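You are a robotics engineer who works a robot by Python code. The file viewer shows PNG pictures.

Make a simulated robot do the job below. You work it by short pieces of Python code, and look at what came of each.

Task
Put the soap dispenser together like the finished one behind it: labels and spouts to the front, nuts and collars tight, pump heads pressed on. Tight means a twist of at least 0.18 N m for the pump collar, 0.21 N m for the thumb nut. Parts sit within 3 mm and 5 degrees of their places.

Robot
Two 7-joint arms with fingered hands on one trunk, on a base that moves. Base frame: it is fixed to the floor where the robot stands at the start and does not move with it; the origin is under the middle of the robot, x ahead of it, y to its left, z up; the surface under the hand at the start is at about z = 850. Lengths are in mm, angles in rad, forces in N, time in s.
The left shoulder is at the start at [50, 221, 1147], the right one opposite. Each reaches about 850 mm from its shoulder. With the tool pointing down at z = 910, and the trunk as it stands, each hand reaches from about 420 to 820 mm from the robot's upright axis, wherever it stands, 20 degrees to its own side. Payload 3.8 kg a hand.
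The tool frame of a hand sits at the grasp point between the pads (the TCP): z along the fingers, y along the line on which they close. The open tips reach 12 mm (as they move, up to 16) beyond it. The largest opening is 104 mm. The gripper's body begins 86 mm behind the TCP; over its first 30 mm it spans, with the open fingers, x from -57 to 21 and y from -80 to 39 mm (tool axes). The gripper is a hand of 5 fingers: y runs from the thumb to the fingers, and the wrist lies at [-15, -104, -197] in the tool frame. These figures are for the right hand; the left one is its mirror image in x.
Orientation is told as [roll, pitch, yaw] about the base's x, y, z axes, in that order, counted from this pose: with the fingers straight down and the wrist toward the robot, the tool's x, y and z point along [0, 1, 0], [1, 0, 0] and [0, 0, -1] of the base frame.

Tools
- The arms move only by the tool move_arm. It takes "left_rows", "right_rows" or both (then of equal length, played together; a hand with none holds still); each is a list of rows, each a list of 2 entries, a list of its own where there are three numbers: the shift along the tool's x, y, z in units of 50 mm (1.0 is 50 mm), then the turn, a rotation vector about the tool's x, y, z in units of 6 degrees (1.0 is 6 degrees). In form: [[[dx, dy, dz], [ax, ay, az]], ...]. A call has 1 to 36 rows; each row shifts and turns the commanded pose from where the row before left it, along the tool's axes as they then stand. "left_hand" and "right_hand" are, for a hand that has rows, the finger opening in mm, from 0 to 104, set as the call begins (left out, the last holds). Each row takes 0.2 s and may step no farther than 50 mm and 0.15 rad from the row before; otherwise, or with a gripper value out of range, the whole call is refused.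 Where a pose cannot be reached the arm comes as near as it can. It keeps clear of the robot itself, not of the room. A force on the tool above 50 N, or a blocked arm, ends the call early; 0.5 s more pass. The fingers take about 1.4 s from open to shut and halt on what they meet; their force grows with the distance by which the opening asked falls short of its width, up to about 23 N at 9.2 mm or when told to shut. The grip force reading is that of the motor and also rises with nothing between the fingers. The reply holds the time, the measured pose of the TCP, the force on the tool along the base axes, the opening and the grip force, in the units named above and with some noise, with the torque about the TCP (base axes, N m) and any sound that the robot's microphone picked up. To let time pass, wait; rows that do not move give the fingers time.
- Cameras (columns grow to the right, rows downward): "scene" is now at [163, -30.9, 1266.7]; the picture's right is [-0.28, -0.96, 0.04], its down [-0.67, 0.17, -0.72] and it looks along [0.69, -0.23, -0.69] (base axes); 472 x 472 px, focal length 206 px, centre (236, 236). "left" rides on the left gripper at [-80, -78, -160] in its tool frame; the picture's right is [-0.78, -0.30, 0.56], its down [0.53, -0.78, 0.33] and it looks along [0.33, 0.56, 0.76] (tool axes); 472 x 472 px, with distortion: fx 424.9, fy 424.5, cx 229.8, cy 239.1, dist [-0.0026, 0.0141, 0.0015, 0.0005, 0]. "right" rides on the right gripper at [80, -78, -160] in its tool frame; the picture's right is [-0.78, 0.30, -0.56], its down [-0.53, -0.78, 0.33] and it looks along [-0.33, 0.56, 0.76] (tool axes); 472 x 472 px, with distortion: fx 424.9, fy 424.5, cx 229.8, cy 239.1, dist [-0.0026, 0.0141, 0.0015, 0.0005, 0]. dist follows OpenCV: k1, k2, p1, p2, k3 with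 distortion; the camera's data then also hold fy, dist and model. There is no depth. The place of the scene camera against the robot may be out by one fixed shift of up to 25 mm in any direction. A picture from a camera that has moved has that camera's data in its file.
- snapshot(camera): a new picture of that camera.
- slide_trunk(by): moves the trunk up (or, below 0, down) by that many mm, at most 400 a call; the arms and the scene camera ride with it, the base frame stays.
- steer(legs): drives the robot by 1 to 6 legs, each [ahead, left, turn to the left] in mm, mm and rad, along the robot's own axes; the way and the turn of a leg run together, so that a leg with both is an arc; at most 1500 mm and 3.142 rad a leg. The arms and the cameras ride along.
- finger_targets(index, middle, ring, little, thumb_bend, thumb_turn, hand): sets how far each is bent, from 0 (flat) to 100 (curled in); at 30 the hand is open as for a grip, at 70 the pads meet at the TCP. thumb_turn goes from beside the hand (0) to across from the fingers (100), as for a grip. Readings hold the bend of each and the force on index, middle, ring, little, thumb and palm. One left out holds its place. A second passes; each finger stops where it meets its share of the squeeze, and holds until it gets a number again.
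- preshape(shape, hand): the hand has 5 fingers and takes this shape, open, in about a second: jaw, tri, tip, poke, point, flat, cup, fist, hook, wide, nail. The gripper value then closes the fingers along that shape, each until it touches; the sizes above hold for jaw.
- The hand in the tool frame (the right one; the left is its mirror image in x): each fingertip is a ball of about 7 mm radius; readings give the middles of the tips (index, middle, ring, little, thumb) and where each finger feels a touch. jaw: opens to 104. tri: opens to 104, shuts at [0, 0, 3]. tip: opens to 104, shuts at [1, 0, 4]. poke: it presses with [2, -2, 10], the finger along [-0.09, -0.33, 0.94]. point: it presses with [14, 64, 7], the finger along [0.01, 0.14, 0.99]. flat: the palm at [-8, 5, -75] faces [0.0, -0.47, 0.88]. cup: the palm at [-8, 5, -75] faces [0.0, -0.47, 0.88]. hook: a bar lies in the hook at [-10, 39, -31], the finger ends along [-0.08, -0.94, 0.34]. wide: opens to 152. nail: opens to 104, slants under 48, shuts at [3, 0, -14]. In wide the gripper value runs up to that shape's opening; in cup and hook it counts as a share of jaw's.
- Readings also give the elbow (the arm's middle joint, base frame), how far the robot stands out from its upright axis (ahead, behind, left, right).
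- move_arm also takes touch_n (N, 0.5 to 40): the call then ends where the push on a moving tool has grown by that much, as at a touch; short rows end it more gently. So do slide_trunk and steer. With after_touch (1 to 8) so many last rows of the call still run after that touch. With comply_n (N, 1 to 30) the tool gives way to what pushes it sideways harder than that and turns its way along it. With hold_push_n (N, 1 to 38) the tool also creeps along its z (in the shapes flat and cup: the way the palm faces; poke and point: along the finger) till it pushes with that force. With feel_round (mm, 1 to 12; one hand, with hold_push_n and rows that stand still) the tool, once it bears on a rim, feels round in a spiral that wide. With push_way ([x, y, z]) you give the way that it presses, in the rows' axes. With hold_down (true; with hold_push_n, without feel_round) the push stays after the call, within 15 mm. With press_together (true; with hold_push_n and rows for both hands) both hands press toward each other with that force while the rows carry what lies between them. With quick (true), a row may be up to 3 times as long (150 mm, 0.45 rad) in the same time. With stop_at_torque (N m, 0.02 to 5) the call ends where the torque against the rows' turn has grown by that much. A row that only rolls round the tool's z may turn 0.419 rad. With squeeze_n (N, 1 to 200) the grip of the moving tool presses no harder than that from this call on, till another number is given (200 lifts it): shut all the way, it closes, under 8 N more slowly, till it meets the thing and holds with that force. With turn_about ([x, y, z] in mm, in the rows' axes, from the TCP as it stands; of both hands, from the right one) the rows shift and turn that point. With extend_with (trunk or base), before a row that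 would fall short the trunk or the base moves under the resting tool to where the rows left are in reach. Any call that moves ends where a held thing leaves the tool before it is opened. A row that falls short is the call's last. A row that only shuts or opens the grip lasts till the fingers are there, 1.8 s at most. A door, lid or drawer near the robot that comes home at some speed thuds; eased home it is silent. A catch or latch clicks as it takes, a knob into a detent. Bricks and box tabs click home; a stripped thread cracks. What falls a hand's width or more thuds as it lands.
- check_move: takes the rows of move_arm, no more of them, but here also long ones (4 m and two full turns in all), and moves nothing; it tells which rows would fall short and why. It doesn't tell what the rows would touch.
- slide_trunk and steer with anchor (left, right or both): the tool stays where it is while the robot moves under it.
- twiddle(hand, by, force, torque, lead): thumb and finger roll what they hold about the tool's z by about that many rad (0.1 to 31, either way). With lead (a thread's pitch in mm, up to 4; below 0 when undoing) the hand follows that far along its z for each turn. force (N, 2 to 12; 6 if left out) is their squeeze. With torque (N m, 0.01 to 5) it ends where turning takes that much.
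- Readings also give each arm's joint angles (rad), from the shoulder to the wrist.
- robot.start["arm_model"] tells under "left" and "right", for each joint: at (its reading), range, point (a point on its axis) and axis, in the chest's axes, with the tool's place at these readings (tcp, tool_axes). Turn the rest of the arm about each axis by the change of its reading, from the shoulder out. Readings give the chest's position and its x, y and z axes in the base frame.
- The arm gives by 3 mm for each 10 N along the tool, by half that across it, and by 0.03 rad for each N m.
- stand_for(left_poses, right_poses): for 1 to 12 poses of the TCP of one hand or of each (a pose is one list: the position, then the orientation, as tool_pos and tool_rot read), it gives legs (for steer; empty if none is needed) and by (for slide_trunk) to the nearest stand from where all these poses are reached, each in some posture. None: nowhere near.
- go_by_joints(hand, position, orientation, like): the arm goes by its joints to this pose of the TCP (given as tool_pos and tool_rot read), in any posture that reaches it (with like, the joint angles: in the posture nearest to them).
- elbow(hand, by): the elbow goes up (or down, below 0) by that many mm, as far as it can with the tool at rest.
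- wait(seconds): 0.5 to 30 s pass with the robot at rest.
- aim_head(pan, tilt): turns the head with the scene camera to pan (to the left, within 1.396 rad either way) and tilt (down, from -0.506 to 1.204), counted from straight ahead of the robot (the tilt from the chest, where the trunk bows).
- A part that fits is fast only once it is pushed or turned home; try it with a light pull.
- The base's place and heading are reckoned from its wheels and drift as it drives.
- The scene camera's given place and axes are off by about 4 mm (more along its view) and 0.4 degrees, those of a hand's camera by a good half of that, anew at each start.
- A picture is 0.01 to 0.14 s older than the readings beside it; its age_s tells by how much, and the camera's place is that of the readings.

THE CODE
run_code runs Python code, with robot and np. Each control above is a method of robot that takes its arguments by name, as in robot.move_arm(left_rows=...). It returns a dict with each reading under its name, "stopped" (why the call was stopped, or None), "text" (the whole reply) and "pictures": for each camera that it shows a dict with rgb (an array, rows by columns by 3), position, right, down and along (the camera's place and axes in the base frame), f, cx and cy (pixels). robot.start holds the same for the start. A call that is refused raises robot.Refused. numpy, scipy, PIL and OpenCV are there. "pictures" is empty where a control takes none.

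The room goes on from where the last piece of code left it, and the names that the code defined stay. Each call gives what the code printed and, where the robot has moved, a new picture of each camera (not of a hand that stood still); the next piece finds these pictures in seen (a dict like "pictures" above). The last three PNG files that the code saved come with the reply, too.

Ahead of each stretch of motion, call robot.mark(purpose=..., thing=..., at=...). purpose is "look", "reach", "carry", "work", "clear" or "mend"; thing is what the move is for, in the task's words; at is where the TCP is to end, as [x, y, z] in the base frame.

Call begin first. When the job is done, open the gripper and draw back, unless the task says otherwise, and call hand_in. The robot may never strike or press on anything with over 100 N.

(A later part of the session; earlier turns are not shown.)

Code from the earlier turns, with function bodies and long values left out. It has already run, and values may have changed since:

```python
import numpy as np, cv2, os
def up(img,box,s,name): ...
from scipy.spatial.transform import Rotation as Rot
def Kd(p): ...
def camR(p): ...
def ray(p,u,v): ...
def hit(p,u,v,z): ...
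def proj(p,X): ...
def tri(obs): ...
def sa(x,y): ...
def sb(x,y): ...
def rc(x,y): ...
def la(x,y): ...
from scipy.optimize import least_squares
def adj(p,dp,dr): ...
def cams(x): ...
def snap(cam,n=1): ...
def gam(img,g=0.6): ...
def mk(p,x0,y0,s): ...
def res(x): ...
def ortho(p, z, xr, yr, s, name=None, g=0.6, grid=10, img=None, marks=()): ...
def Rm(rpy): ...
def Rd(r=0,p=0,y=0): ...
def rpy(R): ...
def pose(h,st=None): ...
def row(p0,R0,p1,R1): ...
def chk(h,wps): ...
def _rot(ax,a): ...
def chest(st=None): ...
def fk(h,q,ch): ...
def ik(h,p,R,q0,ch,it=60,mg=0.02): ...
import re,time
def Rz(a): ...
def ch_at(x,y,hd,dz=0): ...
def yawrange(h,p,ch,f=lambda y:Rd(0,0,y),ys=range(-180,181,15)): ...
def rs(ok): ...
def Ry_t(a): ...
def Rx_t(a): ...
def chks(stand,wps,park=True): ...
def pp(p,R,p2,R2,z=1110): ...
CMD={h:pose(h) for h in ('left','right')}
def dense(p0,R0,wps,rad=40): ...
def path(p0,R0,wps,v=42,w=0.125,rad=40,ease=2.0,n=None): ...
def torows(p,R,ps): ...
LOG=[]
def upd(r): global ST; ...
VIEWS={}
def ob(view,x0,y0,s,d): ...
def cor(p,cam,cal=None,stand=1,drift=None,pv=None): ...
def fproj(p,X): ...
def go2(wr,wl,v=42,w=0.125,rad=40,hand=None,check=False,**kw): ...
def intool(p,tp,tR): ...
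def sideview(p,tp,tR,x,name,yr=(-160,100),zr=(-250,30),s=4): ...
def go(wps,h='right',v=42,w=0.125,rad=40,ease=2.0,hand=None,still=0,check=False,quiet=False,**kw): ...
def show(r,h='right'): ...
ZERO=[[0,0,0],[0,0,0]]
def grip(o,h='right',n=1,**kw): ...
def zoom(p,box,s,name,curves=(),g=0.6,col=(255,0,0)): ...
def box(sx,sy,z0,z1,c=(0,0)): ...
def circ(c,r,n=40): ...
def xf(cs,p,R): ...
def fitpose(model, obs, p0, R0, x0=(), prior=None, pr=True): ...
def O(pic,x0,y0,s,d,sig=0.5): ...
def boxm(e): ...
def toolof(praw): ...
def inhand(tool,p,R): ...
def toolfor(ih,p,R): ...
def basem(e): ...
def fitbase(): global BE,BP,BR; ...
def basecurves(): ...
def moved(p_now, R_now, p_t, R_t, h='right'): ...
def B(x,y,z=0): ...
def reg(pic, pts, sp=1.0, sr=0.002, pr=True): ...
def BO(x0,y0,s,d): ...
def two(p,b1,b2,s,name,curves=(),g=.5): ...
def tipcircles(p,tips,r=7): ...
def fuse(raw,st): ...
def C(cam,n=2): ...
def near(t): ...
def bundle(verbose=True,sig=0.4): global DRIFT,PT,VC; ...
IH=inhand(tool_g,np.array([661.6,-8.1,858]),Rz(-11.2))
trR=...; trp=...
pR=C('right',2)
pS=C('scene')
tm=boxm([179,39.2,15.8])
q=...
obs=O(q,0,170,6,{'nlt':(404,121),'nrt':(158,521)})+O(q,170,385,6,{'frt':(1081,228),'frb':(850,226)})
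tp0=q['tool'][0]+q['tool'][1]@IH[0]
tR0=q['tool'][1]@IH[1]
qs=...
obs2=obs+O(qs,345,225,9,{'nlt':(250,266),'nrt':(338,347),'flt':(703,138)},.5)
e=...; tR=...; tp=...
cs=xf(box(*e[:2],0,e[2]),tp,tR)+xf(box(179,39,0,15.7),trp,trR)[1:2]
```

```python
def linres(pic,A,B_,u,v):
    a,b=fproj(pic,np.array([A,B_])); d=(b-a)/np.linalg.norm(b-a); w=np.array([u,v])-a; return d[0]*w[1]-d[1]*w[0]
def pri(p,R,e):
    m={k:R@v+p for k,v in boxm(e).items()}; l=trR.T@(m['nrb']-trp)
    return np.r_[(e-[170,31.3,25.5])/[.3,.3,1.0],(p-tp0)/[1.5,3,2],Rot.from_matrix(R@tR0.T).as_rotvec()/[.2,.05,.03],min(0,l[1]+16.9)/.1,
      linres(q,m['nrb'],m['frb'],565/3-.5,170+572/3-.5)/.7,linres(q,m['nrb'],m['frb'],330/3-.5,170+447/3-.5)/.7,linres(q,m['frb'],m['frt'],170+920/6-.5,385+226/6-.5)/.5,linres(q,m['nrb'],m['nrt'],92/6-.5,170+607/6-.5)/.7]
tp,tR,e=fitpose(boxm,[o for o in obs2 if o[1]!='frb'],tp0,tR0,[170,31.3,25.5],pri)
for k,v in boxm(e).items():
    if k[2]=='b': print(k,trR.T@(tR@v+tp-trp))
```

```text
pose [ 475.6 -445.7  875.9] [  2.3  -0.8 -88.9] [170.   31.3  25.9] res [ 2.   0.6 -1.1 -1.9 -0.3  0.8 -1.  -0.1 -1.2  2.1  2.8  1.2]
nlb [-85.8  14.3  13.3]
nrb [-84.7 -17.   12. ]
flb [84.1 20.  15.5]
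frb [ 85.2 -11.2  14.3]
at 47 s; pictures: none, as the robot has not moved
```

```python
robot.mark(purpose='carry',thing='grate',at=[476.7,-445,890])
pc,Rc=CMD['right']; Rc2=Rz(-2.0)@Rc
r=go([(pc+[-1.2,-0.3,0.8],Rc2,0),(pc+[-1.2,-0.3,-13.5],Rc2)],v=2.5,w=.02,ease=.5,touch_n=4)
pR=C('right',2); print(pR['tool'][0])
zoom(pR,(0,150,365,460),2.6,'a.png',g=.7);
```

```text
t 48.9 stop: None | pos [476.1, -445.9, 889.5] rpy [-0.9  0.5 -3.2] cmd [ 476.7 -445.   887.7] F [0.3, -0.5, 0.1] T [0.04, -0.07, 0.03] open 28.2 gf 9.8 ff [4.7, 4.5, 0.1, 0.0, 8.8, 0.0]
    right_touch : [[8.8, 15.0, 3.9], [-9.3, 15.3, 3.4], None, None, [-1.4, -16.7, 3.0]]
[ 476.5 -445.7  889.5]
at 49 s; pictures: scene, right, a.png
```

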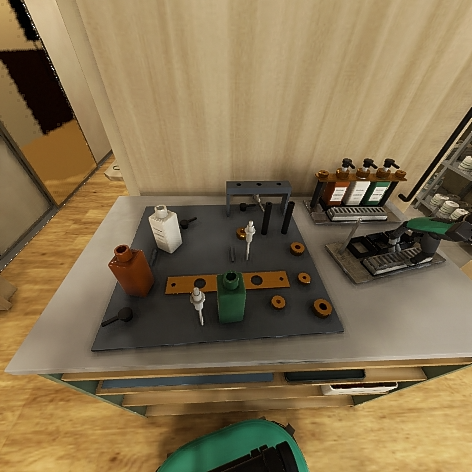

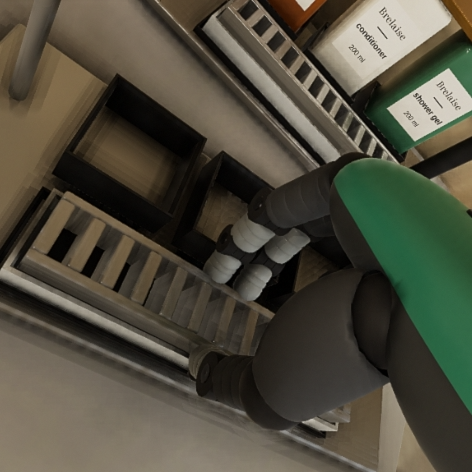

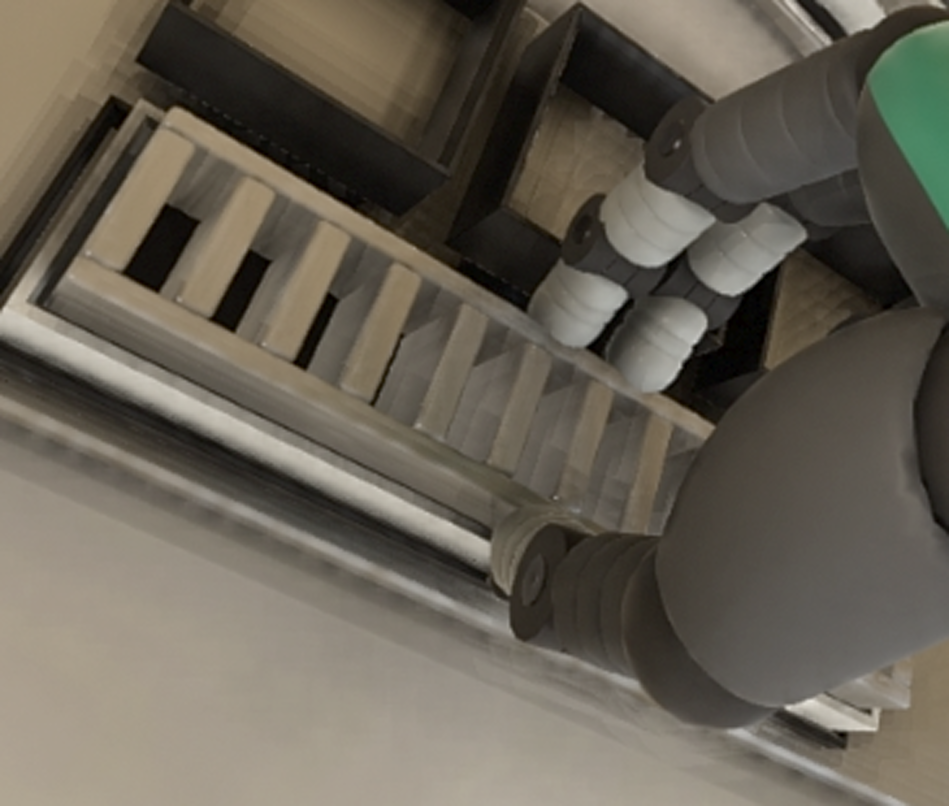

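```python
pc,Rc=CMD['right']
robot.mark(purpose='clear',thing='grate',at=list(pc+[0,0,40]))
r=grip(37,n=1)
SP=np.array([653,-210.2,956.]); Rs=Rd(0,0,0)
robot.mark(purpose='reach',thing='spacer sleeve',at=list(SP))
wps=[(pc+[0,0,135],Rc,60),(SP+[0,0,62],Rs,30),(SP+[0,0,35],Rs)]
if go(wps,check=True): r=go(wps)
pR=C('right',2); print(pR['tool'][0]); pS=C('scene')
def cyl(c0,c1,r,pic,n=40):
    c0=np.array(c0,float);c1=np.array(c1,float); a=c1-c0; a/=np.linalg.norm(a)
    u=np.cross(a,c0-pic['position']); u/=np.linalg.norm(u); v=np.cross(a,u); th=np.linspace(0,2*np.pi,n+1)[:,None]
    ring=r*(np.cos(th)*u+np.sin(th)*v)
    return [c0+ring,c1+ring,np.array([c0+r*u,c1+r*u]),np.array([c0-r*u,c1-r*u])]
cs=cyl([653,-210.2,857.5],[653,-210.2,964.5],8,pR)+[circ([653,-210.2,964.5],4.6)]+cyl([665.4,-151.4,857.5],[665.4,-151.4,964.5],8,pR)
zoom(pR,(0,140,260,400),4.3,'a.png',cs); zoom(pS,(345,225,450,290),7,'b.png');
```

```text
t 50.2 stop: None | pos [475.8, -445.7, 888.0] rpy [-0.8  0.5 -3.3] cmd [ 476.7 -445.   887.7] F [0.1, 0.0, -0.3] T [-0.02, 0.0, 0.0] open 37.0 gf 0.0 ff [0.0, 0.1, 0.0, 0.0, 0.0, 0.0]
    left_mean force : [-0.06, -0.06, 0.04]
    right_mean force : [0.19, 0.05, 0.41]
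    tips [[8.4, 24.7, 4.5], [-8.8, 25.0, 4.3], [-25.4, -6.3, -60.7], [-35.6, -7.5, -65.6], [0.3, -26.0, 3.2]]
13 rows: every row is in reach
t 53.3 stop: None | pos [652.3, -209.5, 992.2] rpy [ 0.1  0.2 -0.2] cmd [ 653.  -210.2  991. ] F [-0.3, -0.3, -0.6] T [-0.01, 0.02, 0.01] open 37.4 gf 0.0 ff [0.0, 0.0, 0.0, 0.1, 0.0, 0.1]
[ 651.8 -209.5  992.5]
at 53 s; pictures: scene, right, a.png, b.png
```

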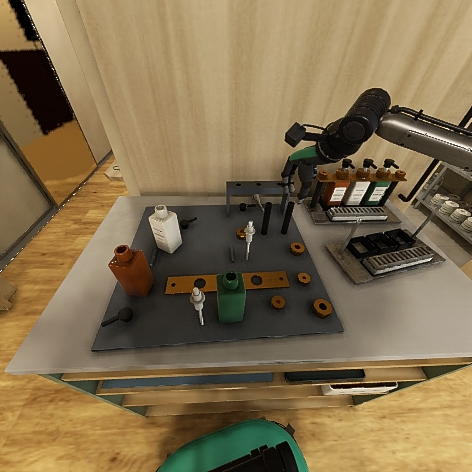

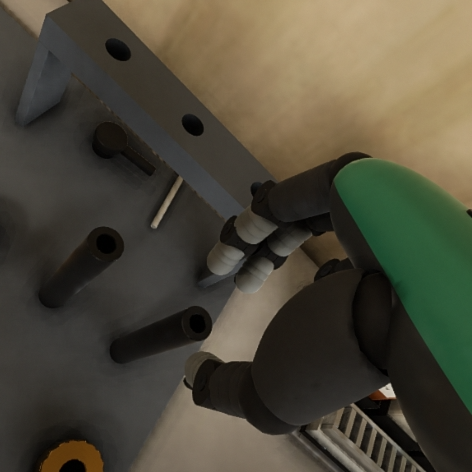

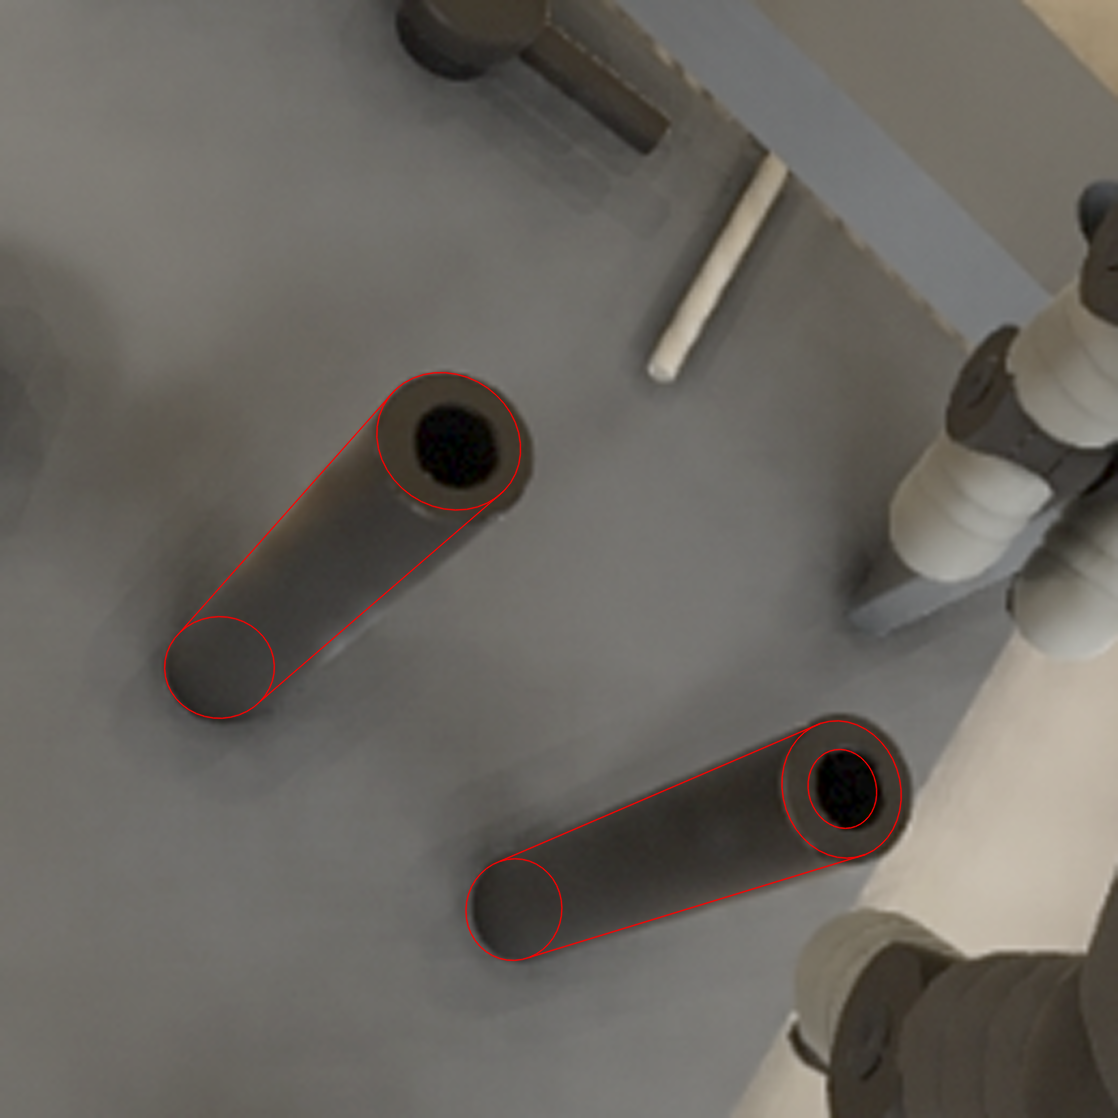

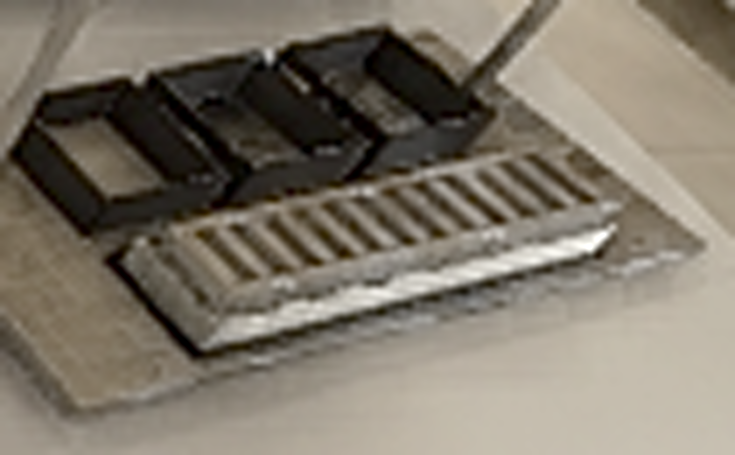

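```python
VIEWS['R7']=(pR['raw'],'right',1); ob('R7',0,140,4.3,{'sleeve2 top':(847,789),'sleeve1 top':(457,446),'pump3 tip':(662,371)}); ob('R7',0,0,1,{'rack hole1':(118.3,49.5),'rack hole2':(193,125.3),'head2':(111,137.5)})
PR7=pR
SP=np.array([653.0,-211.0,955.])
r=go([(SP,Rs)],v=18,hand=30)
r=grip(0,squeeze_n=14)
if 8<r['right_opening']<20:
    H2=B(0,-124.6,122.2+98+14)-[1.3,0,0]
    robot.mark(purpose='carry',thing='spacer sleeve',at=list(B(0,-124.6,98)))
    wps=[(SP+[0,0,165],Rs,60),(H2+[0,0,25],Rs,25),(H2,Rs)]
    if go(wps,check=True): r=go(wps); print(r['right_fingertips'])
    pR=C('right',2); print(pR['tool'][0]); pS=C('scene')
    t,Rr=pR['tool']; a0=t+Rr@[0,1.3,-9]; a1=t+Rr@[0,1.3,98]
    rod=lambda pic,s_: cyl(B(0,s_*124.6,0),B(0,s_*124.6,122.2),4,pic)
    zoom(pR,(0,230,260,440),4.5,'a.png',cyl(a0,a1,8.5,pR)+rod(pR,-1)+basecurves()); zoom(pS,(400,120,472,270),7,'b.png',cyl(a0,a1,8.5,pS)+rod(pS,-1));
```

```text
t 54.5 stop: None | pos [652.8, -211.0, 956.7] rpy [ 0.1  0.3 -0.2] cmd [ 653. -211.  955.] F [0.0, 0.4, -1.1] T [0.01, 0.02, -0.01] open 31.2 gf 0.0 ff [0.1, 0.0, 0.1, 0.1, 0.0, 0.0]
t 56.2 stop: None | pos [653.0, -210.9, 956.9] rpy [ 0.1  0.2 -0.2] cmd [ 653. -211.  955.] F [0.0, -0.2, -0.5] T [-0.05, -0.07, 0.0] open 12.0 gf 13.8 ff [7.0, 8.5, 0.0, 0.0, 11.2, 0.1]
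    left_mean force : [0.12, 0.2, 0.17]
    right_mean force : [0.11, -0.13, 0.18]
    right_touch : [[5.3, 8.1, 3.4], [-4.9, 7.6, 6.1], None, None, [1.0, -6.8, 2.3]]
    tips [[9.5, 11.1, 4.5], [-8.3, 12.0, 3.1], [-24.4, -7.9, -60.0], [-36.3, -7.0, -65.8], [1.6, -11.6, 2.1]]
15 rows: every row is in reach
t 59.7 stop: None | pos [533.6, -570.2, 1095.3] rpy [ 0.1  0.2 -0.2] cmd [ 534.4 -570.7 1096.3] F [0.3, -0.1, 0.7] T [0.0, 0.01, 0.01] open 11.5 gf 13.8 ff [6.3, 7.4, 0.1, 0.0, 11.3, 0.1]
    right_touch : [[5.3, 7.0, 4.1], [-6.3, 8.5, 3.9], None, None, [0.6, -7.0, 2.0]]
[[7.8, 10.1, 3.4], [-9.3, 11.9, 3.2], [-24.9, -4.3, -65.5], [-36.7, -4.5, -70.2], [1.6, -11.6, 2.1]]
[ 533.3 -570.9 1094.9]
at 60 s; pictures: scene, right, a.png, b.png
```

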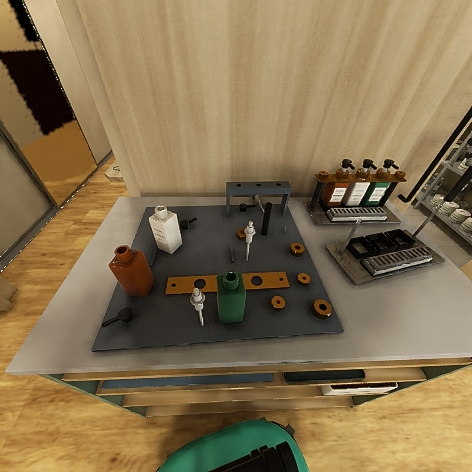

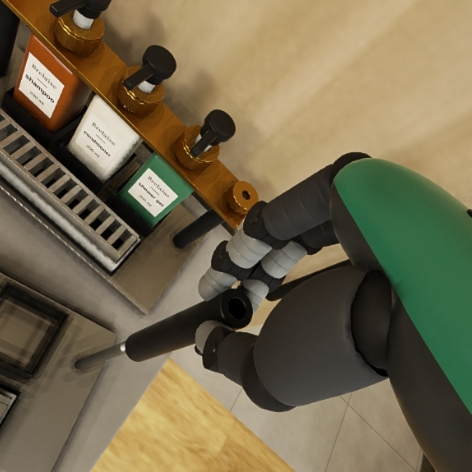

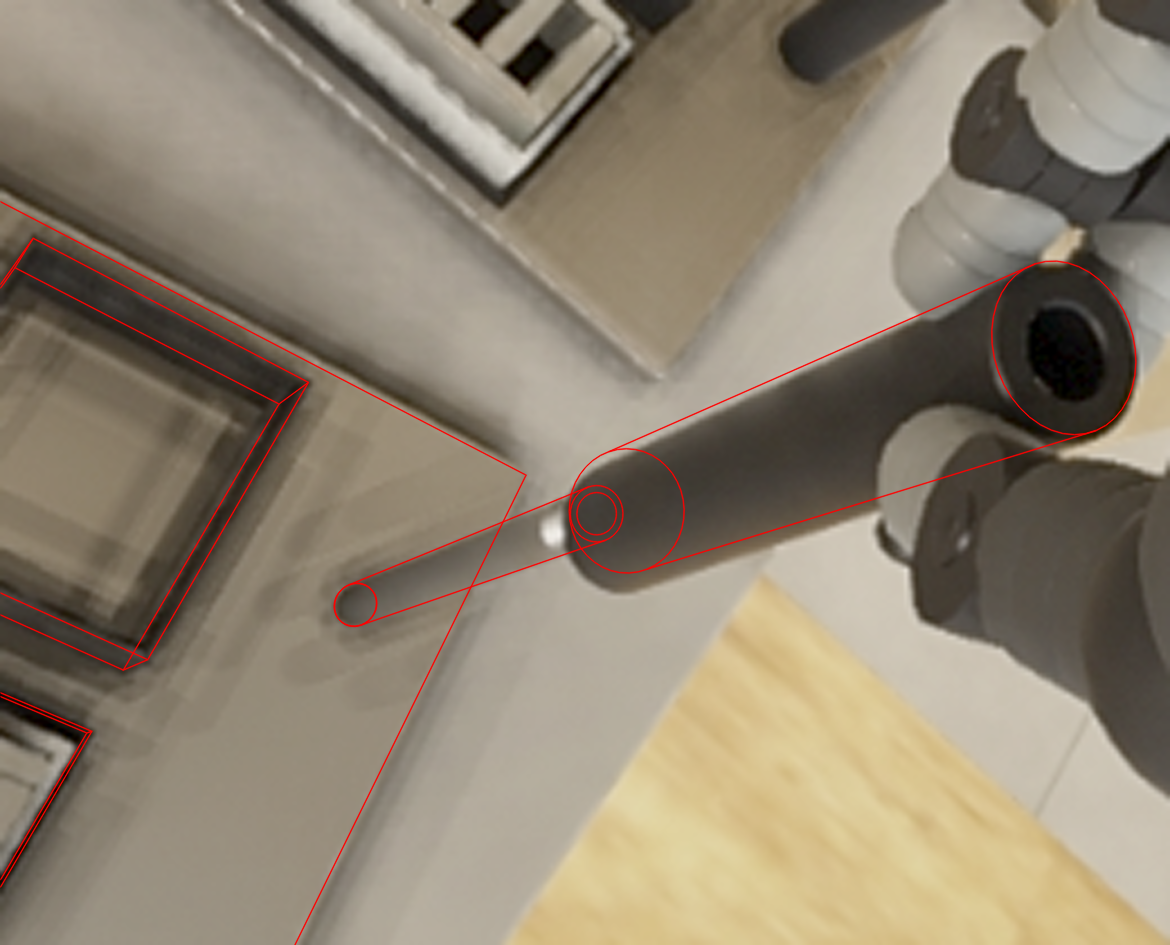

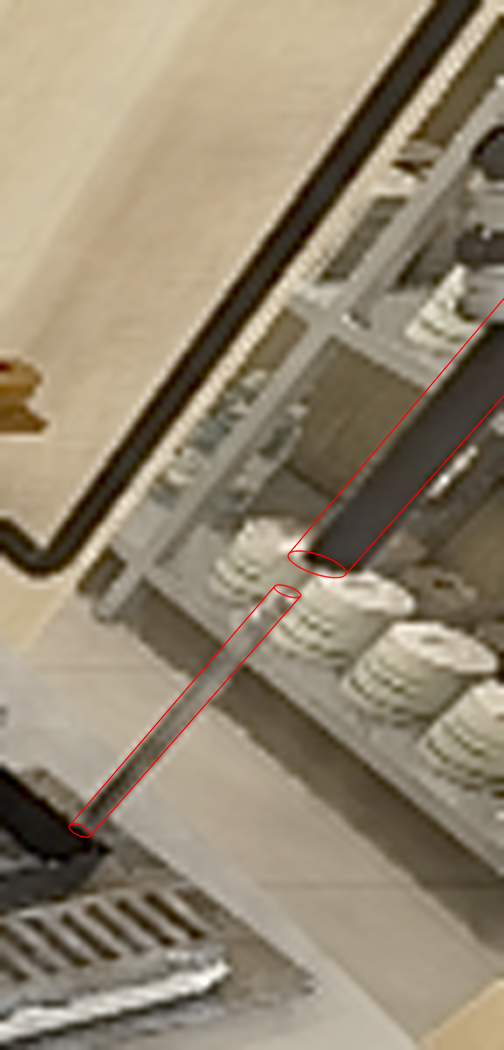

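```python
from scipy.ndimage import map_coordinates,gaussian_filter
def efit(pics,fn,x0,prior,ks=(5,3,2,1.5),g=.5,thr=2.0,draw=None,sig=.4):
    # fn(x)-> list of (pic index, polyline Nx3)
    ims=[gaussian_filter(255*(p['rgb']/255.)**g,(0.6,0.6,0)) for p in pics]; x=np.array(x0,float)
    for k in ks:
        M=[]
        for i,cv_ in fn(x):
            uv=fproj(pics[i],cv_); t=np.gradient(uv,axis=0); t/=np.linalg.norm(t,axis=1)[:,None]+1e-9; n=np.c_[-t[:,1],t[:,0]]
            s=np.arange(-k-.5,k+.51,.25); pts=uv[:,None]+s[None,:,None]*n[:,None]
            prof=sum(np.stack([map_coordinates(ims[i][...,c_],[pts[...,1]+o*t[:,1:2],pts[...,0]+o*t[:,0:1]],order=1,mode='nearest') for c_ in range(3)],-1) for o in (-1,0,1))/3
            gr=np.linalg.norm(prof[:,4:]-prof[:,:-4],axis=2); ss=s[2:-2]
            j=(gr*np.exp(-.5*(ss/(k*1.2))**2)).argmax(1); ii=np.arange(len(uv)); jj=np.clip(j,1,len(ss)-2)
            for _ in range(3): jj=np.clip(jj+(gr[ii,jj+1]>gr[ii,jj])*1-(gr[ii,jj-1]>gr[ii,jj])*1,1,len(ss)-2)
            a,b,c_=gr[ii,jj-1],gr[ii,jj],gr[ii,jj+1]; off=np.clip(.5*(a-c_)/(a-2*b+c_-1e-9),-1,1)*.25
            ok=(b>thr)&(b>=a)&(b>=c_)&(uv>2).all(1)&(uv<469).all(1)
            M.append((uv+n*(ss[jj]+off)[:,None],n,ok*np.minimum(1,b/(4*thr))))
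        def rs_(x): return np.concatenate([((fproj(pics[i],cv_)-m[0])*m[1]).sum(1)*m[2]/sig/1.5 for (i,cv_),m in zip(fn(x),M)]+[prior(x)])
        s_=least_squares(rs_,x,x_scale='jac',loss='cauchy' if k<4 else 'soft_l1',f_scale=1.0,max_nfev=20); x=s_.x
    global EF
    EF=[(i,cv_,m) for (i,cv_),m in zip(fn(x),M)]
    e=np.concatenate([(((fproj(pics[i],cv_)-m[0])*m[1]).sum(1))[m[2]>0] for i,cv_,m in EF])
    print('efit: %d pts, median |res| %.2f px, within .7px %.0f%%'%(len(e),np.median(abs(e)),100*np.mean(abs(e)<.7)))
    return x
def seg(a,b,t0=0,t1=1,n=12): t=np.linspace(t0,t1,n)[:,None]; return np.array(a,float)*(1-t)+np.array(b,float)*t
def _uv(c0,a,pic):
    u=np.cross(a,c0-pic['position']); u/=np.linalg.norm(u); v=np.cross(a,u)   # v points toward the camera
    return u,v
def sil(c0,c1,r,pic,t0=0,t1=1,n=12,sides=(1,-1)):
    c0=np.array(c0,float);c1=np.array(c1,float); a=c1-c0; a/=np.linalg.norm(a); u,v=_uv(c0,a,pic)
    D=(pic['position']-c0)@v; k=r/D; return [seg(c0,c1,t0,t1,n)+r*(s_*np.sqrt(1-k*k)*u+k*v) for s_ in sides]
def arc(c0,a,r,pic,a0=-180,a1=180,n=24):
    # angle 0 faces the camera
    a=np.array(a,float)/np.linalg.norm(a); u,v=_uv(np.array(c0,float),a,pic); th=np.radians(np.linspace(a0,a1,n))[:,None]
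    return c0+r*(np.cos(th)*v+np.sin(th)*u)
def shifted(pic,x):
    q=dict(pic); Q=Rot.from_rotvec(x[3:6]).as_matrix(); c0=pic['tool'][0] if 'tool' in pic else pic['position']
    q['position']=c0+Q@(pic['position']-c0)+x[:3]
    for k in ('right','down','along'): q[k]=Q@pic[k]
    if 'tool' in pic: q['tool']=(pic['tool'][0]+x[:3],Q@pic['tool'][1])
    return q
def ereg(pic,curves,sp=1.0,sr=.002,**kw):
    c0=pic['tool'][0] if 'tool' in pic else pic['position']
    def fn(x):
        Q=Rot.from_rotvec(x[3:6]).as_matrix(); return [(0,(cv_-c0-x[:3])@Q+c0) for cv_ in curves]
    x=efit([pic],fn,np.zeros(6),lambda x:np.r_[x[:3]/sp,x[3:]/sr]*1.5,**kw); print('  reg',x[:3],np.degrees(x[3:]).round(2).tolist()); return shifted(pic,x)
def bm(k): return B(*basem(BE)[k])
def bseg(a,b,t0=.05,t1=.95,n=12): return seg(bm(a),bm(b),t0,t1,n)
RL=124.6;RH=122.2
q=ereg(pR,sil(B(0,-RL,0),B(0,-RL,RH),4,pR,.12,.85)+[bseg('p3 BLt','p3 BRt'),bseg('p3 BRt','p3 FRt'),bseg('fr BRt','fr FRt',.05,.7),bseg('fr BRt','fr BLt',.01,.1),bseg('b BR','b FR',.03,.6),arc(B(0,-RL,0),[0,0,1],4,pR,-60,60,6)],ks=(2.5,2,1.5))
def fitsleeve(q,d0=(0,0),Ls=107):
    t,Rr=q['tool']
    def ends(x):
        a0=t+Rr@[x[0],x[1],x[2]]; d=np.array([x[3]-x[0],x[4]-x[1],0]); d[2]=np.sqrt(Ls**2-d@d); return a0,a0+Rr@d
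    def fn(x):
        a0,a1=ends(x); a=a1-a0
        return [(0,c_) for c_ in sil(a0,a1,x[5],q,.35,.97,16)+[arc(a1,a,x[5],q,-80,80,20),arc(a0,a,x[5],q,100,260,14),arc(a0,a,x[6],q)]]
    x=efit([q],fn,[0,1.3,-8,d0[0],1.3+d0[1],8.5,4.7],lambda x:np.array([x[0]/1,(x[1]-1.3)/1,(x[2]+8)/.7,(x[5]-8.5)/.3,(x[6]-4.7)/.3]))
    print('  sleeve in hand',x); return ends(x)+(x,)
a0,a1,xs=fitsleeve(q,(-0.5,-2.5)); print('top',a0-B(0,-RL,RH),'bottom',a1-B(0,-RL,RH),q['tool'][0])
zoom(q,(50,270,260,400),5.5,'a.png',[c_ for i,c_,m in EF]+sil(B(0,-RL,0),B(0,-RL,RH),4,q));
```

```text
efit: 75 pts, median |res| 0.20 px, within .7px 80%
  reg [ 0.   0.3 -0.8] [0.01, -0.02, 0.47]
efit: 88 pts, median |res| 0.11 px, within .7px 97%
  sleeve in hand [-0.7  1.3 -8.  -0.7 -0.7  8.8  4.5]
top [ -1.1  -0.7 117.9] bottom [-3.4 -0.5 10.9] [ 533.3 -570.6 1094.2]
at 60 s; pictures: a.png
```

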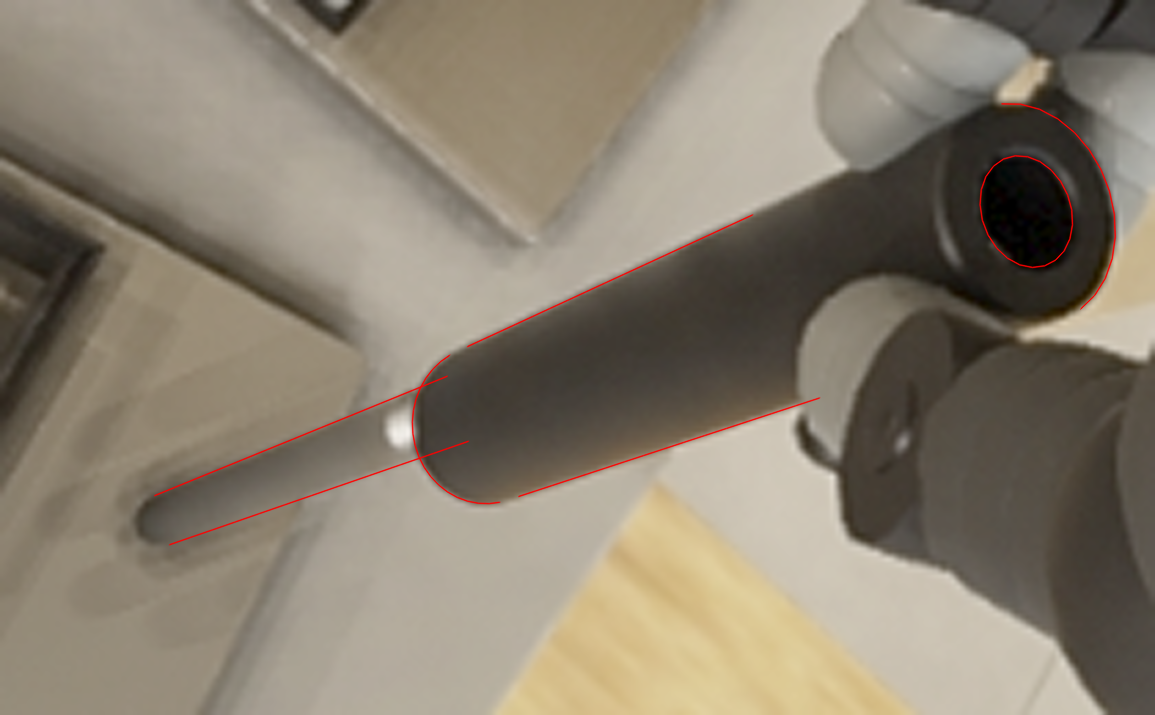

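```python
def axR(a0,a1):
    a=(a0-a1)/np.linalg.norm(a0-a1); ax=np.cross([0,0,1.],a); s=np.linalg.norm(ax)
    return Rot.from_rotvec(ax/s*np.arcsin(s)).as_matrix() if s>1e-9 else np.eye(3)
r=go([moved(a1,axR(a0,a1),B(0,-RL,RH+4),np.eye(3))],v=4,ease=1)
pR=C('right',2)
REG2=lambda p:sil(B(0,-RL,0),B(0,-RL,RH),4,p,.12,.8)+[bseg('p3 BLt','p3 BRt'),bseg('p3 BRt','p3 FRt'),bseg('fr BRt','fr FRt',.05,.7),bseg('b BR','b FR',.03,.6),arc(B(0,-RL,0),[0,0,1],4,p,-60,60,6)]
q=ereg(pR,REG2(pR),ks=(3,2,1.5),sr=.001)
a0,a1,xs=fitsleeve(q,(0,-2)); print('top',a0-B(0,-RL,RH),'bottom',a1-B(0,-RL,RH),q['tool'][0])
zoom(q,(0,270,200,420),5,'a.png',[c_ for i,c_,m in EF]+REG2(q));
```

```text
t 60.7 stop: None | pos [535.5, -570.0, 1089.6] rpy [ 0.  -1.3 -0.2] cmd [ 535.6 -570.  1089.4] F [0.6, -0.4, 0.3] T [0.01, 0.0, -0.03] open 10.8 gf 14.2 ff [5.8, 7.5, 0.0, 0.0, 10.7, 0.1]
    right_touch : [[5.3, 6.7, 3.9], [-7.5, 8.0, 3.8], None, None, [0.0, -7.0, 1.8]]
efit: 64 pts, median |res| 0.28 px, within .7px 86%
  reg [ 1.  -0.5 -8.5] [-0.01, 0.0, 0.02]
efit: 89 pts, median |res| 0.07 px, within .7px 94%
  sleeve in hand [-1.2  0.8 -7.9 -0.6  0.4  8.8  4.4]
top [  1.5  -1.3 104.7] bottom [ 3.5 -0.7 -2.3] [ 536.6 -570.7 1081. ]
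at 61 s; pictures: scene, right, a.png
```

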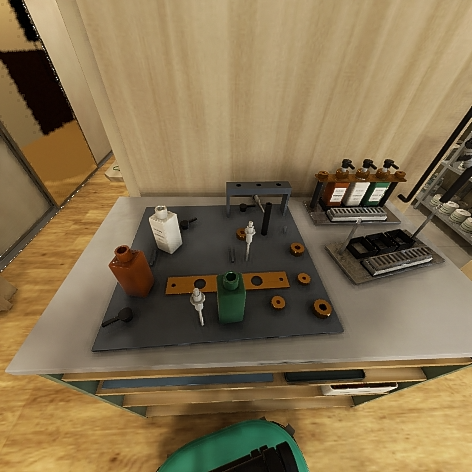

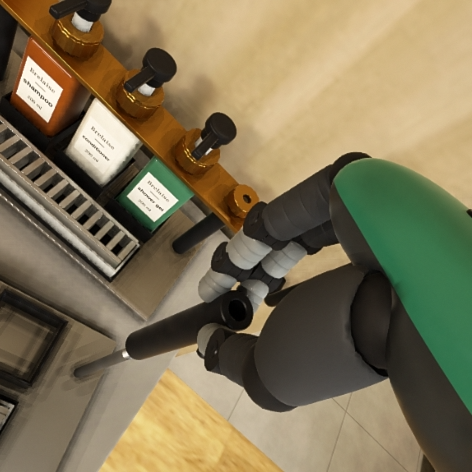

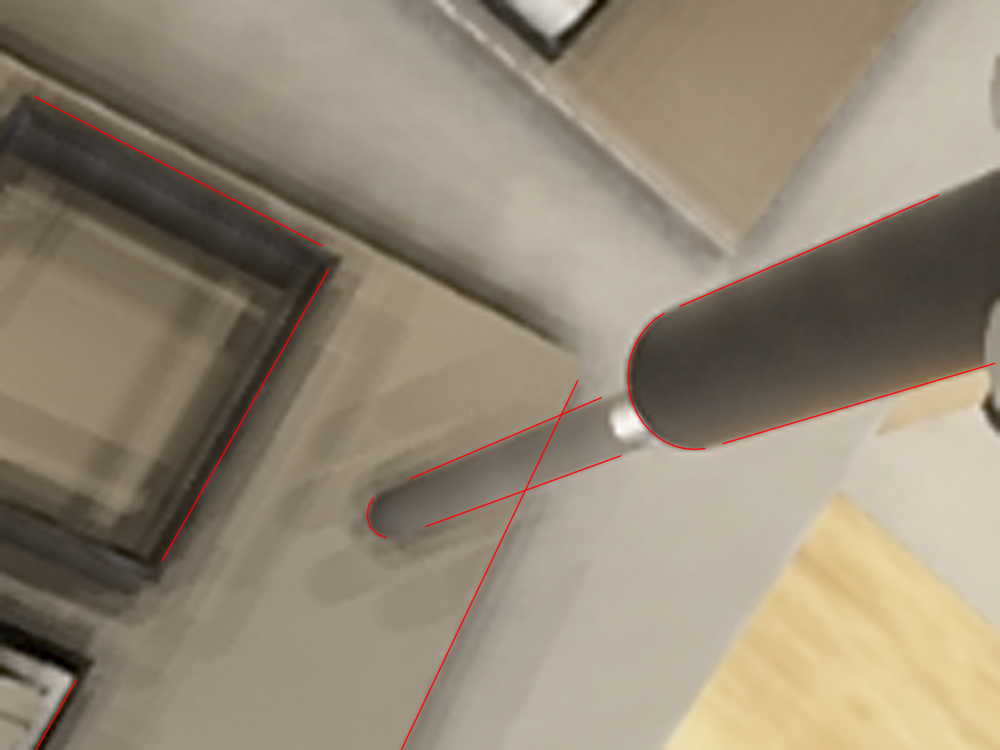

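```python
def efit(pics,fn,x0,prior,ks=(5,3,2,1.5),g=.5,thr=2.0,sig=.6):
    ims=[gaussian_filter(255*(p['rgb']/255.)**g,(0.6,0.6,0)) for p in pics]; x=np.array(x0,float)
    for k in ks:
        M=[]
        for i,cv_ in fn(x):
            uv=fproj(pics[i],cv_); t=np.gradient(uv,axis=0); t/=np.linalg.norm(t,axis=1)[:,None]+1e-9; n=np.c_[-t[:,1],t[:,0]]
            s=np.arange(-k-.5,k+.51,.25); pts=uv[:,None]+s[None,:,None]*n[:,None]
            prof=sum(np.stack([map_coordinates(ims[i][...,c_],[pts[...,1]+o*t[:,1:2],pts[...,0]+o*t[:,0:1]],order=1,mode='nearest') for c_ in range(3)],-1) for o in (-1,0,1))/3
            gr=np.linalg.norm(prof[:,4:]-prof[:,:-4],axis=2); ss=s[2:-2]
            j=(gr*np.exp(-.5*(ss/(k*1.2))**2)).argmax(1); ii=np.arange(len(uv)); jj=np.clip(j,1,len(ss)-2)
            for _ in range(3): jj=np.clip(jj+(gr[ii,jj+1]>gr[ii,jj])*1-(gr[ii,jj-1]>gr[ii,jj])*1,1,len(ss)-2)
            a,b,c_=gr[ii,jj-1],gr[ii,jj],gr[ii,jj+1]; off=np.clip(.5*(a-c_)/(a-2*b+c_-1e-9),-1,1)*.25
            ok=(b>thr)&(b>=a)&(b>=c_)&(uv>2).all(1)&(uv<469).all(1)
            M.append((uv+n*(ss[jj]+off)[:,None],n,ok*np.minimum(1,b/(4*thr))))
        w0=np.concatenate([m[2] for m in M])
        def d_(x): return np.concatenate([((fproj(pics[i],cv_)-m[0])*m[1]).sum(1) for (i,cv_),m in zip(fn(x),M)])
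        for c_ in (k*.6,k*.35,k*.3):
            w=w0/np.sqrt(1+(d_(x)/c_)**2)/sig
            x=least_squares(lambda x:np.r_[d_(x)*w,prior(x)],x,x_scale='jac',max_nfev=4).x
    global EF
    EF=[c_ for i,c_ in fn(x)]; e=d_(x)[w0>0]
    print('efit: %d/%d pts, median |res| %.2f px, within .7px %.0f%%'%(len(e),len(w0),np.median(abs(e)),100*np.mean(abs(e)<.7)))
    return x
REG2=lambda p:sil(B(0,-RL,0),B(0,-RL,RH),4,p,.12,.8)+[bseg('p3 BLt','p3 BRt'),bseg('p3 BRt','p3 FRt'),bseg('b BR','b FR',.03,.6,6),arc(B(0,-RL,0),[0,0,1],4,p,-60,60,6)]
q=ereg(pR,REG2(pR),ks=(3,2,1.5),sr=.0015)
a0,a1,xs=fitsleeve(q,(0,-1)); print('top',a0-B(0,-RL,RH),'bottom',a1-B(0,-RL,RH),q['tool'][0])
zoom(q,(0,270,200,420),4.5,'a.png',EF+REG2(q));
```

```text
efit: 55/60 pts, median |res| 0.30 px, within .7px 78%
  reg [-0.9  1.4 -0.6] [0.02, 0.03, 0.02]
efit: 90/90 pts, median |res| 0.08 px, within .7px 94%
  sleeve in hand [-1.1  0.7 -8.1 -0.6  0.4  8.8  4.5]
top [ -0.5   0.7 112.8] bottom [1.5 1.3 5.8] [ 534.7 -568.8 1088.9]
at 61 s; pictures: a.png
```

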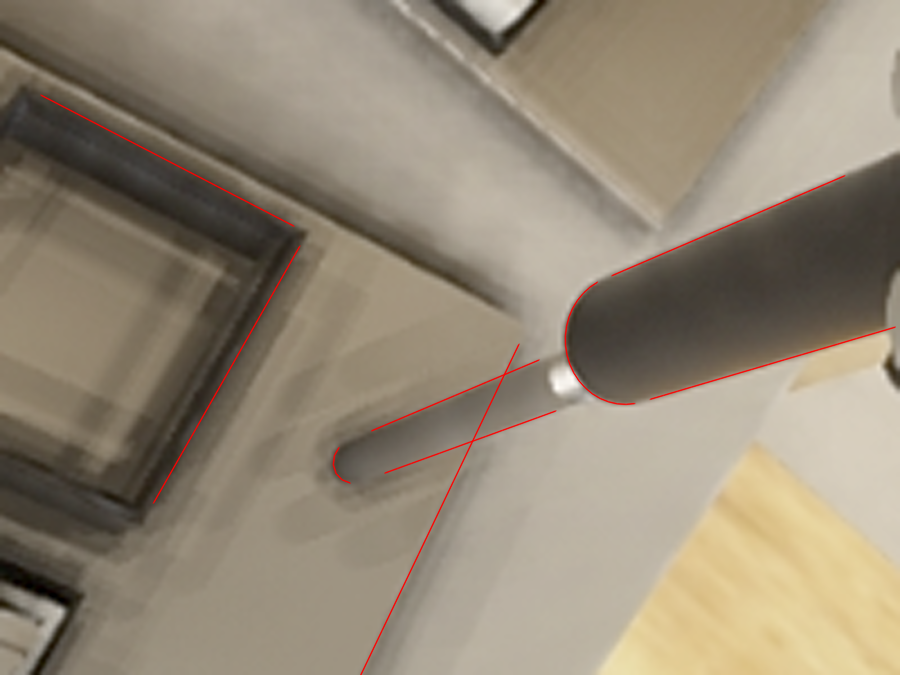

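```python
Rax=axR(a0,a1)
w1=moved(a1,Rax,B(0,-RL,RH+2.5),np.eye(3)); w2=moved(a1,Rax,B(0,-RL,RH-14),np.eye(3)); print(w1[0],np.degrees(rpy(w1[1])))
r=go([(w1[0],w1[1],0),w2],v=2.5,w=.01,ease=.5,touch_n=3)
pR=C('right',2)
q=ereg(pR,REG2(pR),ks=(3,2,1.5),sr=.0015)
a0,a1,xs=fitsleeve(q,(0,-1)); print('top',a0-B(0,-RL,RH),'bottom',a1-B(0,-RL,RH),q['tool'][0])
zoom(q,(0,270,200,420),4,'a.png',EF+REG2(q));
```

```text
[ 536.  -570.8 1086.1] [-0.4 -0.1  0. ]
t 62.8 stop: stopped in row 8 (right hand): the force on the tool changed by as much as was asked; the commanded pose now lies on the row's line, as far along as the tool got | pos [534.9, -570.8, 1080.5] rpy [-0.5  0.  -0.2] cmd [ 536.  -570.8 1080.5] F [-1.4, 0.6, 0.2] T [-0.03, -0.01, 0.01] open 10.2 gf 13.7 ff [6.5, 7.5, 0.1, 0.0, 11.1, 0.0]
    right_touch : [[5.1, 7.8, 4.1], [-6.3, 8.2, 5.0], None, None, [-0.1, -8.1, 2.6]]
efit: 50/60 pts, median |res| 0.27 px, within .7px 86%
  reg [-0.6  0.8 -0.3] [0.0, 0.02, 0.02]
efit: 89/90 pts, median |res| 0.11 px, within .7px 96%
  sleeve in hand [-1.   0.8 -8.1 -0.8  0.2  8.8  4.4]
top [ -0.4   0.  103.9] bottom [-1.1 -0.8 -3.1] [ 534.5 -569.7 1080.1]
at 63 s; pictures: scene, right, a.png
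```

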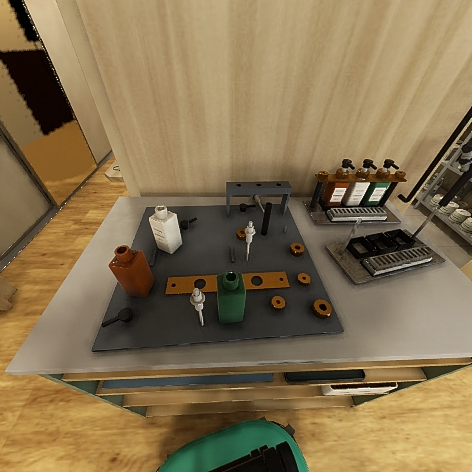

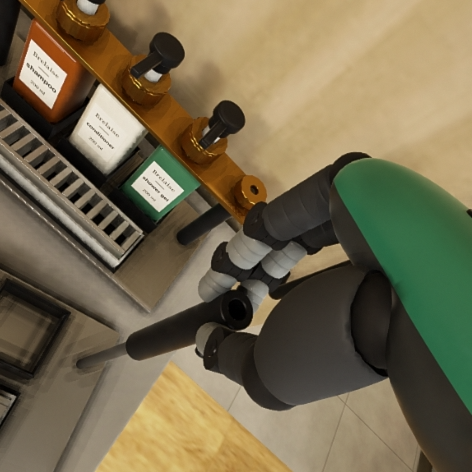

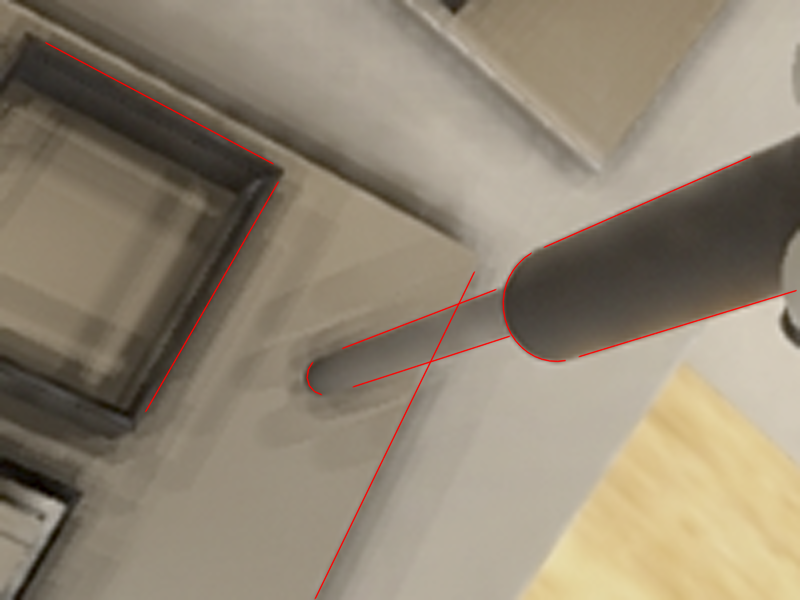

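```python
pc,Rc=CMD['right']
r=go([(pc+[1.0,0.6,0],Rc,0),(pc+[1.0,0.4,-16],Rc)],v=3,ease=.5,touch_n=6)
pR=C('right',2)
q=ereg(pR,REG2(pR),ks=(3,2,1.5),sr=.0015)
a0,a1,xs=fitsleeve(q,(0,-1)); print('top',a0-B(0,-RL,RH),'bottom',a1-B(0,-RL,RH),q['tool'][0])
```

```text
t 64.2 stop: stopped in row 4 (right hand): the force on the tool changed by as much as was asked; the commanded pose now lies on the row's line, as far along as the tool got | pos [536.7, -570.8, 1079.2] rpy [-0.6 -0.2 -0.3] cmd [ 537.  -570.2 1079.2] F [0.1, 0.2, 0.2] T [-0.01, -0.05, -0.02] open 10.3 gf 13.8 ff [6.8, 7.5, 0.0, 0.0, 11.1, 0.1]
    right_touch : [[4.9, 7.2, 4.3], [-6.1, 8.3, 4.3], None, None, [0.5, -6.8, 2.4]]
efit: 55/60 pts, median |res| 0.33 px, within .7px 78%
  reg [-0.8  1.1 -0.6] [0.0, 0.03, 0.02]
efit: 89/90 pts, median |res| 0.08 px, within .7px 96%
  sleeve in hand [-1.   0.7 -8.  -0.7  0.5  8.8  4.4]
top [  0.9   0.2 102.7] bottom [ 1.  -0.7 -4.3] [ 535.9 -569.5 1079. ]
at 64 s; pictures: scene
```

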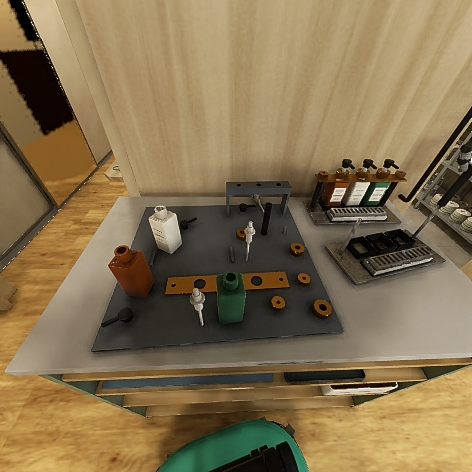

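```python
def feel(n=6,wd=3,rows=3,**kw):
    r=upd(robot.move_arm(right_rows=[ZERO]*rows,hold_push_n=n,feel_round=wd,**kw)); CMD['right']=(pose('right')[0],CMD['right'][1]); show(r); return r
r=feel(6,3)
pR=C('right',2)
q=ereg(pR,REG2(pR),ks=(3,2,1.5),sr=.0015)
a0,a1,xs=fitsleeve(q,(0,-1)); print('top',a0-B(0,-RL,RH),'bottom',a1-B(0,-RL,RH),q['tool'][0])
```

```text
t 76.3 stop: None | pos [536.2, -570.3, 998.3] rpy [-0.6 -0.2 -0.3] cmd [ 536.2 -570.3  998.3] F [-0.4, -0.5, -0.1] T [0.01, -0.01, 0.03] open 9.5 gf 14.2 ff [5.4, 6.4, 0.0, 0.0, 10.7, 0.0]
    left_mean force : [-0.02, -0.06, -0.02]
    right_mean force : [-0.05, 0.07, -0.22]
    right_touch : [[5.4, 6.0, 4.2], [-5.6, 7.0, 4.1], None, None, [0.1, -6.5, 3.2]]
efit: 41/60 pts, median |res| 0.38 px, within .7px 78%
  reg [-0.9  0.7 -0.5] [-0.01, 0.01, 0.03]
efit: 89/90 pts, median |res| 0.10 px, within .7px 96%
  sleeve in hand [-0.5  1.  -8.  -0.7 -0.6  8.8  4.4]
top [ 0.9  0.5 21.9] bottom [ -0.2  -0.8 -85.1] [ 535.6 -569.7  998.1]
at 76 s; pictures: scene, right
```

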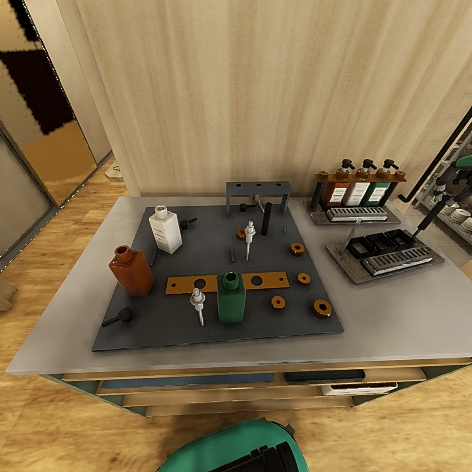

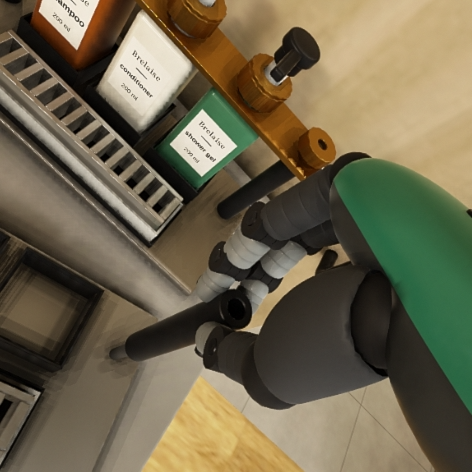

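```python
print([l for l in LOG[-1]['text'].split('\n') if not re.match(r'(left|right)[_ ]|t:|trunk|robot x|stands|chest|head',l)])
pc,Rc=CMD['right']
r=go([(pc+[0,0,-30],Rc)],v=15,ease=1,quiet=True)
r=go([(pc+[0,0,-44],Rc)],v=3,ease=.5,touch_n=4)
zs=r['right_tool_pos'][2]
pc,Rc=CMD['right']
if zs<966:
    robot.mark(purpose='clear',thing='spacer sleeve',at=list(pc+[0,0,60]))
    r=grip(34)
    SP=np.array([665.3,-152.5,955.])
    r=go([(pc+[0,0,45],Rc)],v=25,quiet=True); pT=C('right',2)
    robot.mark(purpose='reach',thing='spacer sleeve',at=list(SP))
    wps=[(pc+[0,10,75],Rs,25),(SP+[-15,-40,75],Rs,40),(SP+[0,0,35],Rs)]
    if go(wps,check=True): r=go(wps)
    pR=C('right',2); print(pR['tool'][0])
    zoom(pT,(50,240,260,420),4,'a.png',cyl(B(0,-RL,0),B(0,-RL,107),8.8,pT)+[circ(B(0,-RL,RH),3)])
    zoom(pR,(90,270,240,400),5,'b.png',cyl([665.4,-151.9,857.5],[665.4,-151.9,964.5],8.8,pR));
```

```text
[]
t 79.4 stop: stopped in row 6 (right hand): the force on the tool changed by as much as was asked; the commanded pose now lies on the row's line, as far along as the tool got | pos [536.8, -571.3, 957.4] rpy [-0.6 -0.2 -0.3] cmd [ 536.2 -570.3  957.4] F [-0.2, 0.6, 0.9] T [0.0, -0.02, 0.0] open 10.4 gf 14.2 ff [8.4, 7.5, 0.0, 0.0, 11.2, 0.0]
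    right_touch : [[5.0, 6.9, 3.6], [-6.2, 7.9, 4.3], None, None, [1.6, -7.4, 2.4]]
t 81.1 stop: None | pos [537.0, -571.2, 957.0] rpy [-0.6 -0.2 -0.3] cmd [ 536.2 -570.3  957.4] F [0.2, -0.2, -0.4] T [0.01, 0.01, -0.02] open 34.1 gf 0.2 ff [0.0, 0.0, 0.0, 0.0, 0.1, 0.0]
    left_mean force : [0.01, -0.07, 0.0]
    right_mean force : [0.07, -0.05, 0.38]
    tips [[10.0, 23.6, 4.1], [-9.1, 24.5, 2.7], [-24.8, -6.4, -56.1], [-36.0, -9.0, -63.5], [0.3, -25.0, 2.3]]
14 rows: every row is in reach
t 86.3 stop: None | pos [665.4, -153.0, 987.9] rpy [ 0.1  0.1 -0.2] cmd [ 665.3 -152.5  990. ] F [0.8, 0.4, 0.5] T [-0.01, 0.02, 0.02] open 34.2 gf 0.0 ff [0.1, 0.1, 0.1, 0.0, 0.0, 0.1]
[ 665.8 -152.9  988.5]
at 86 s; pictures: scene, right, a.png, b.png
```

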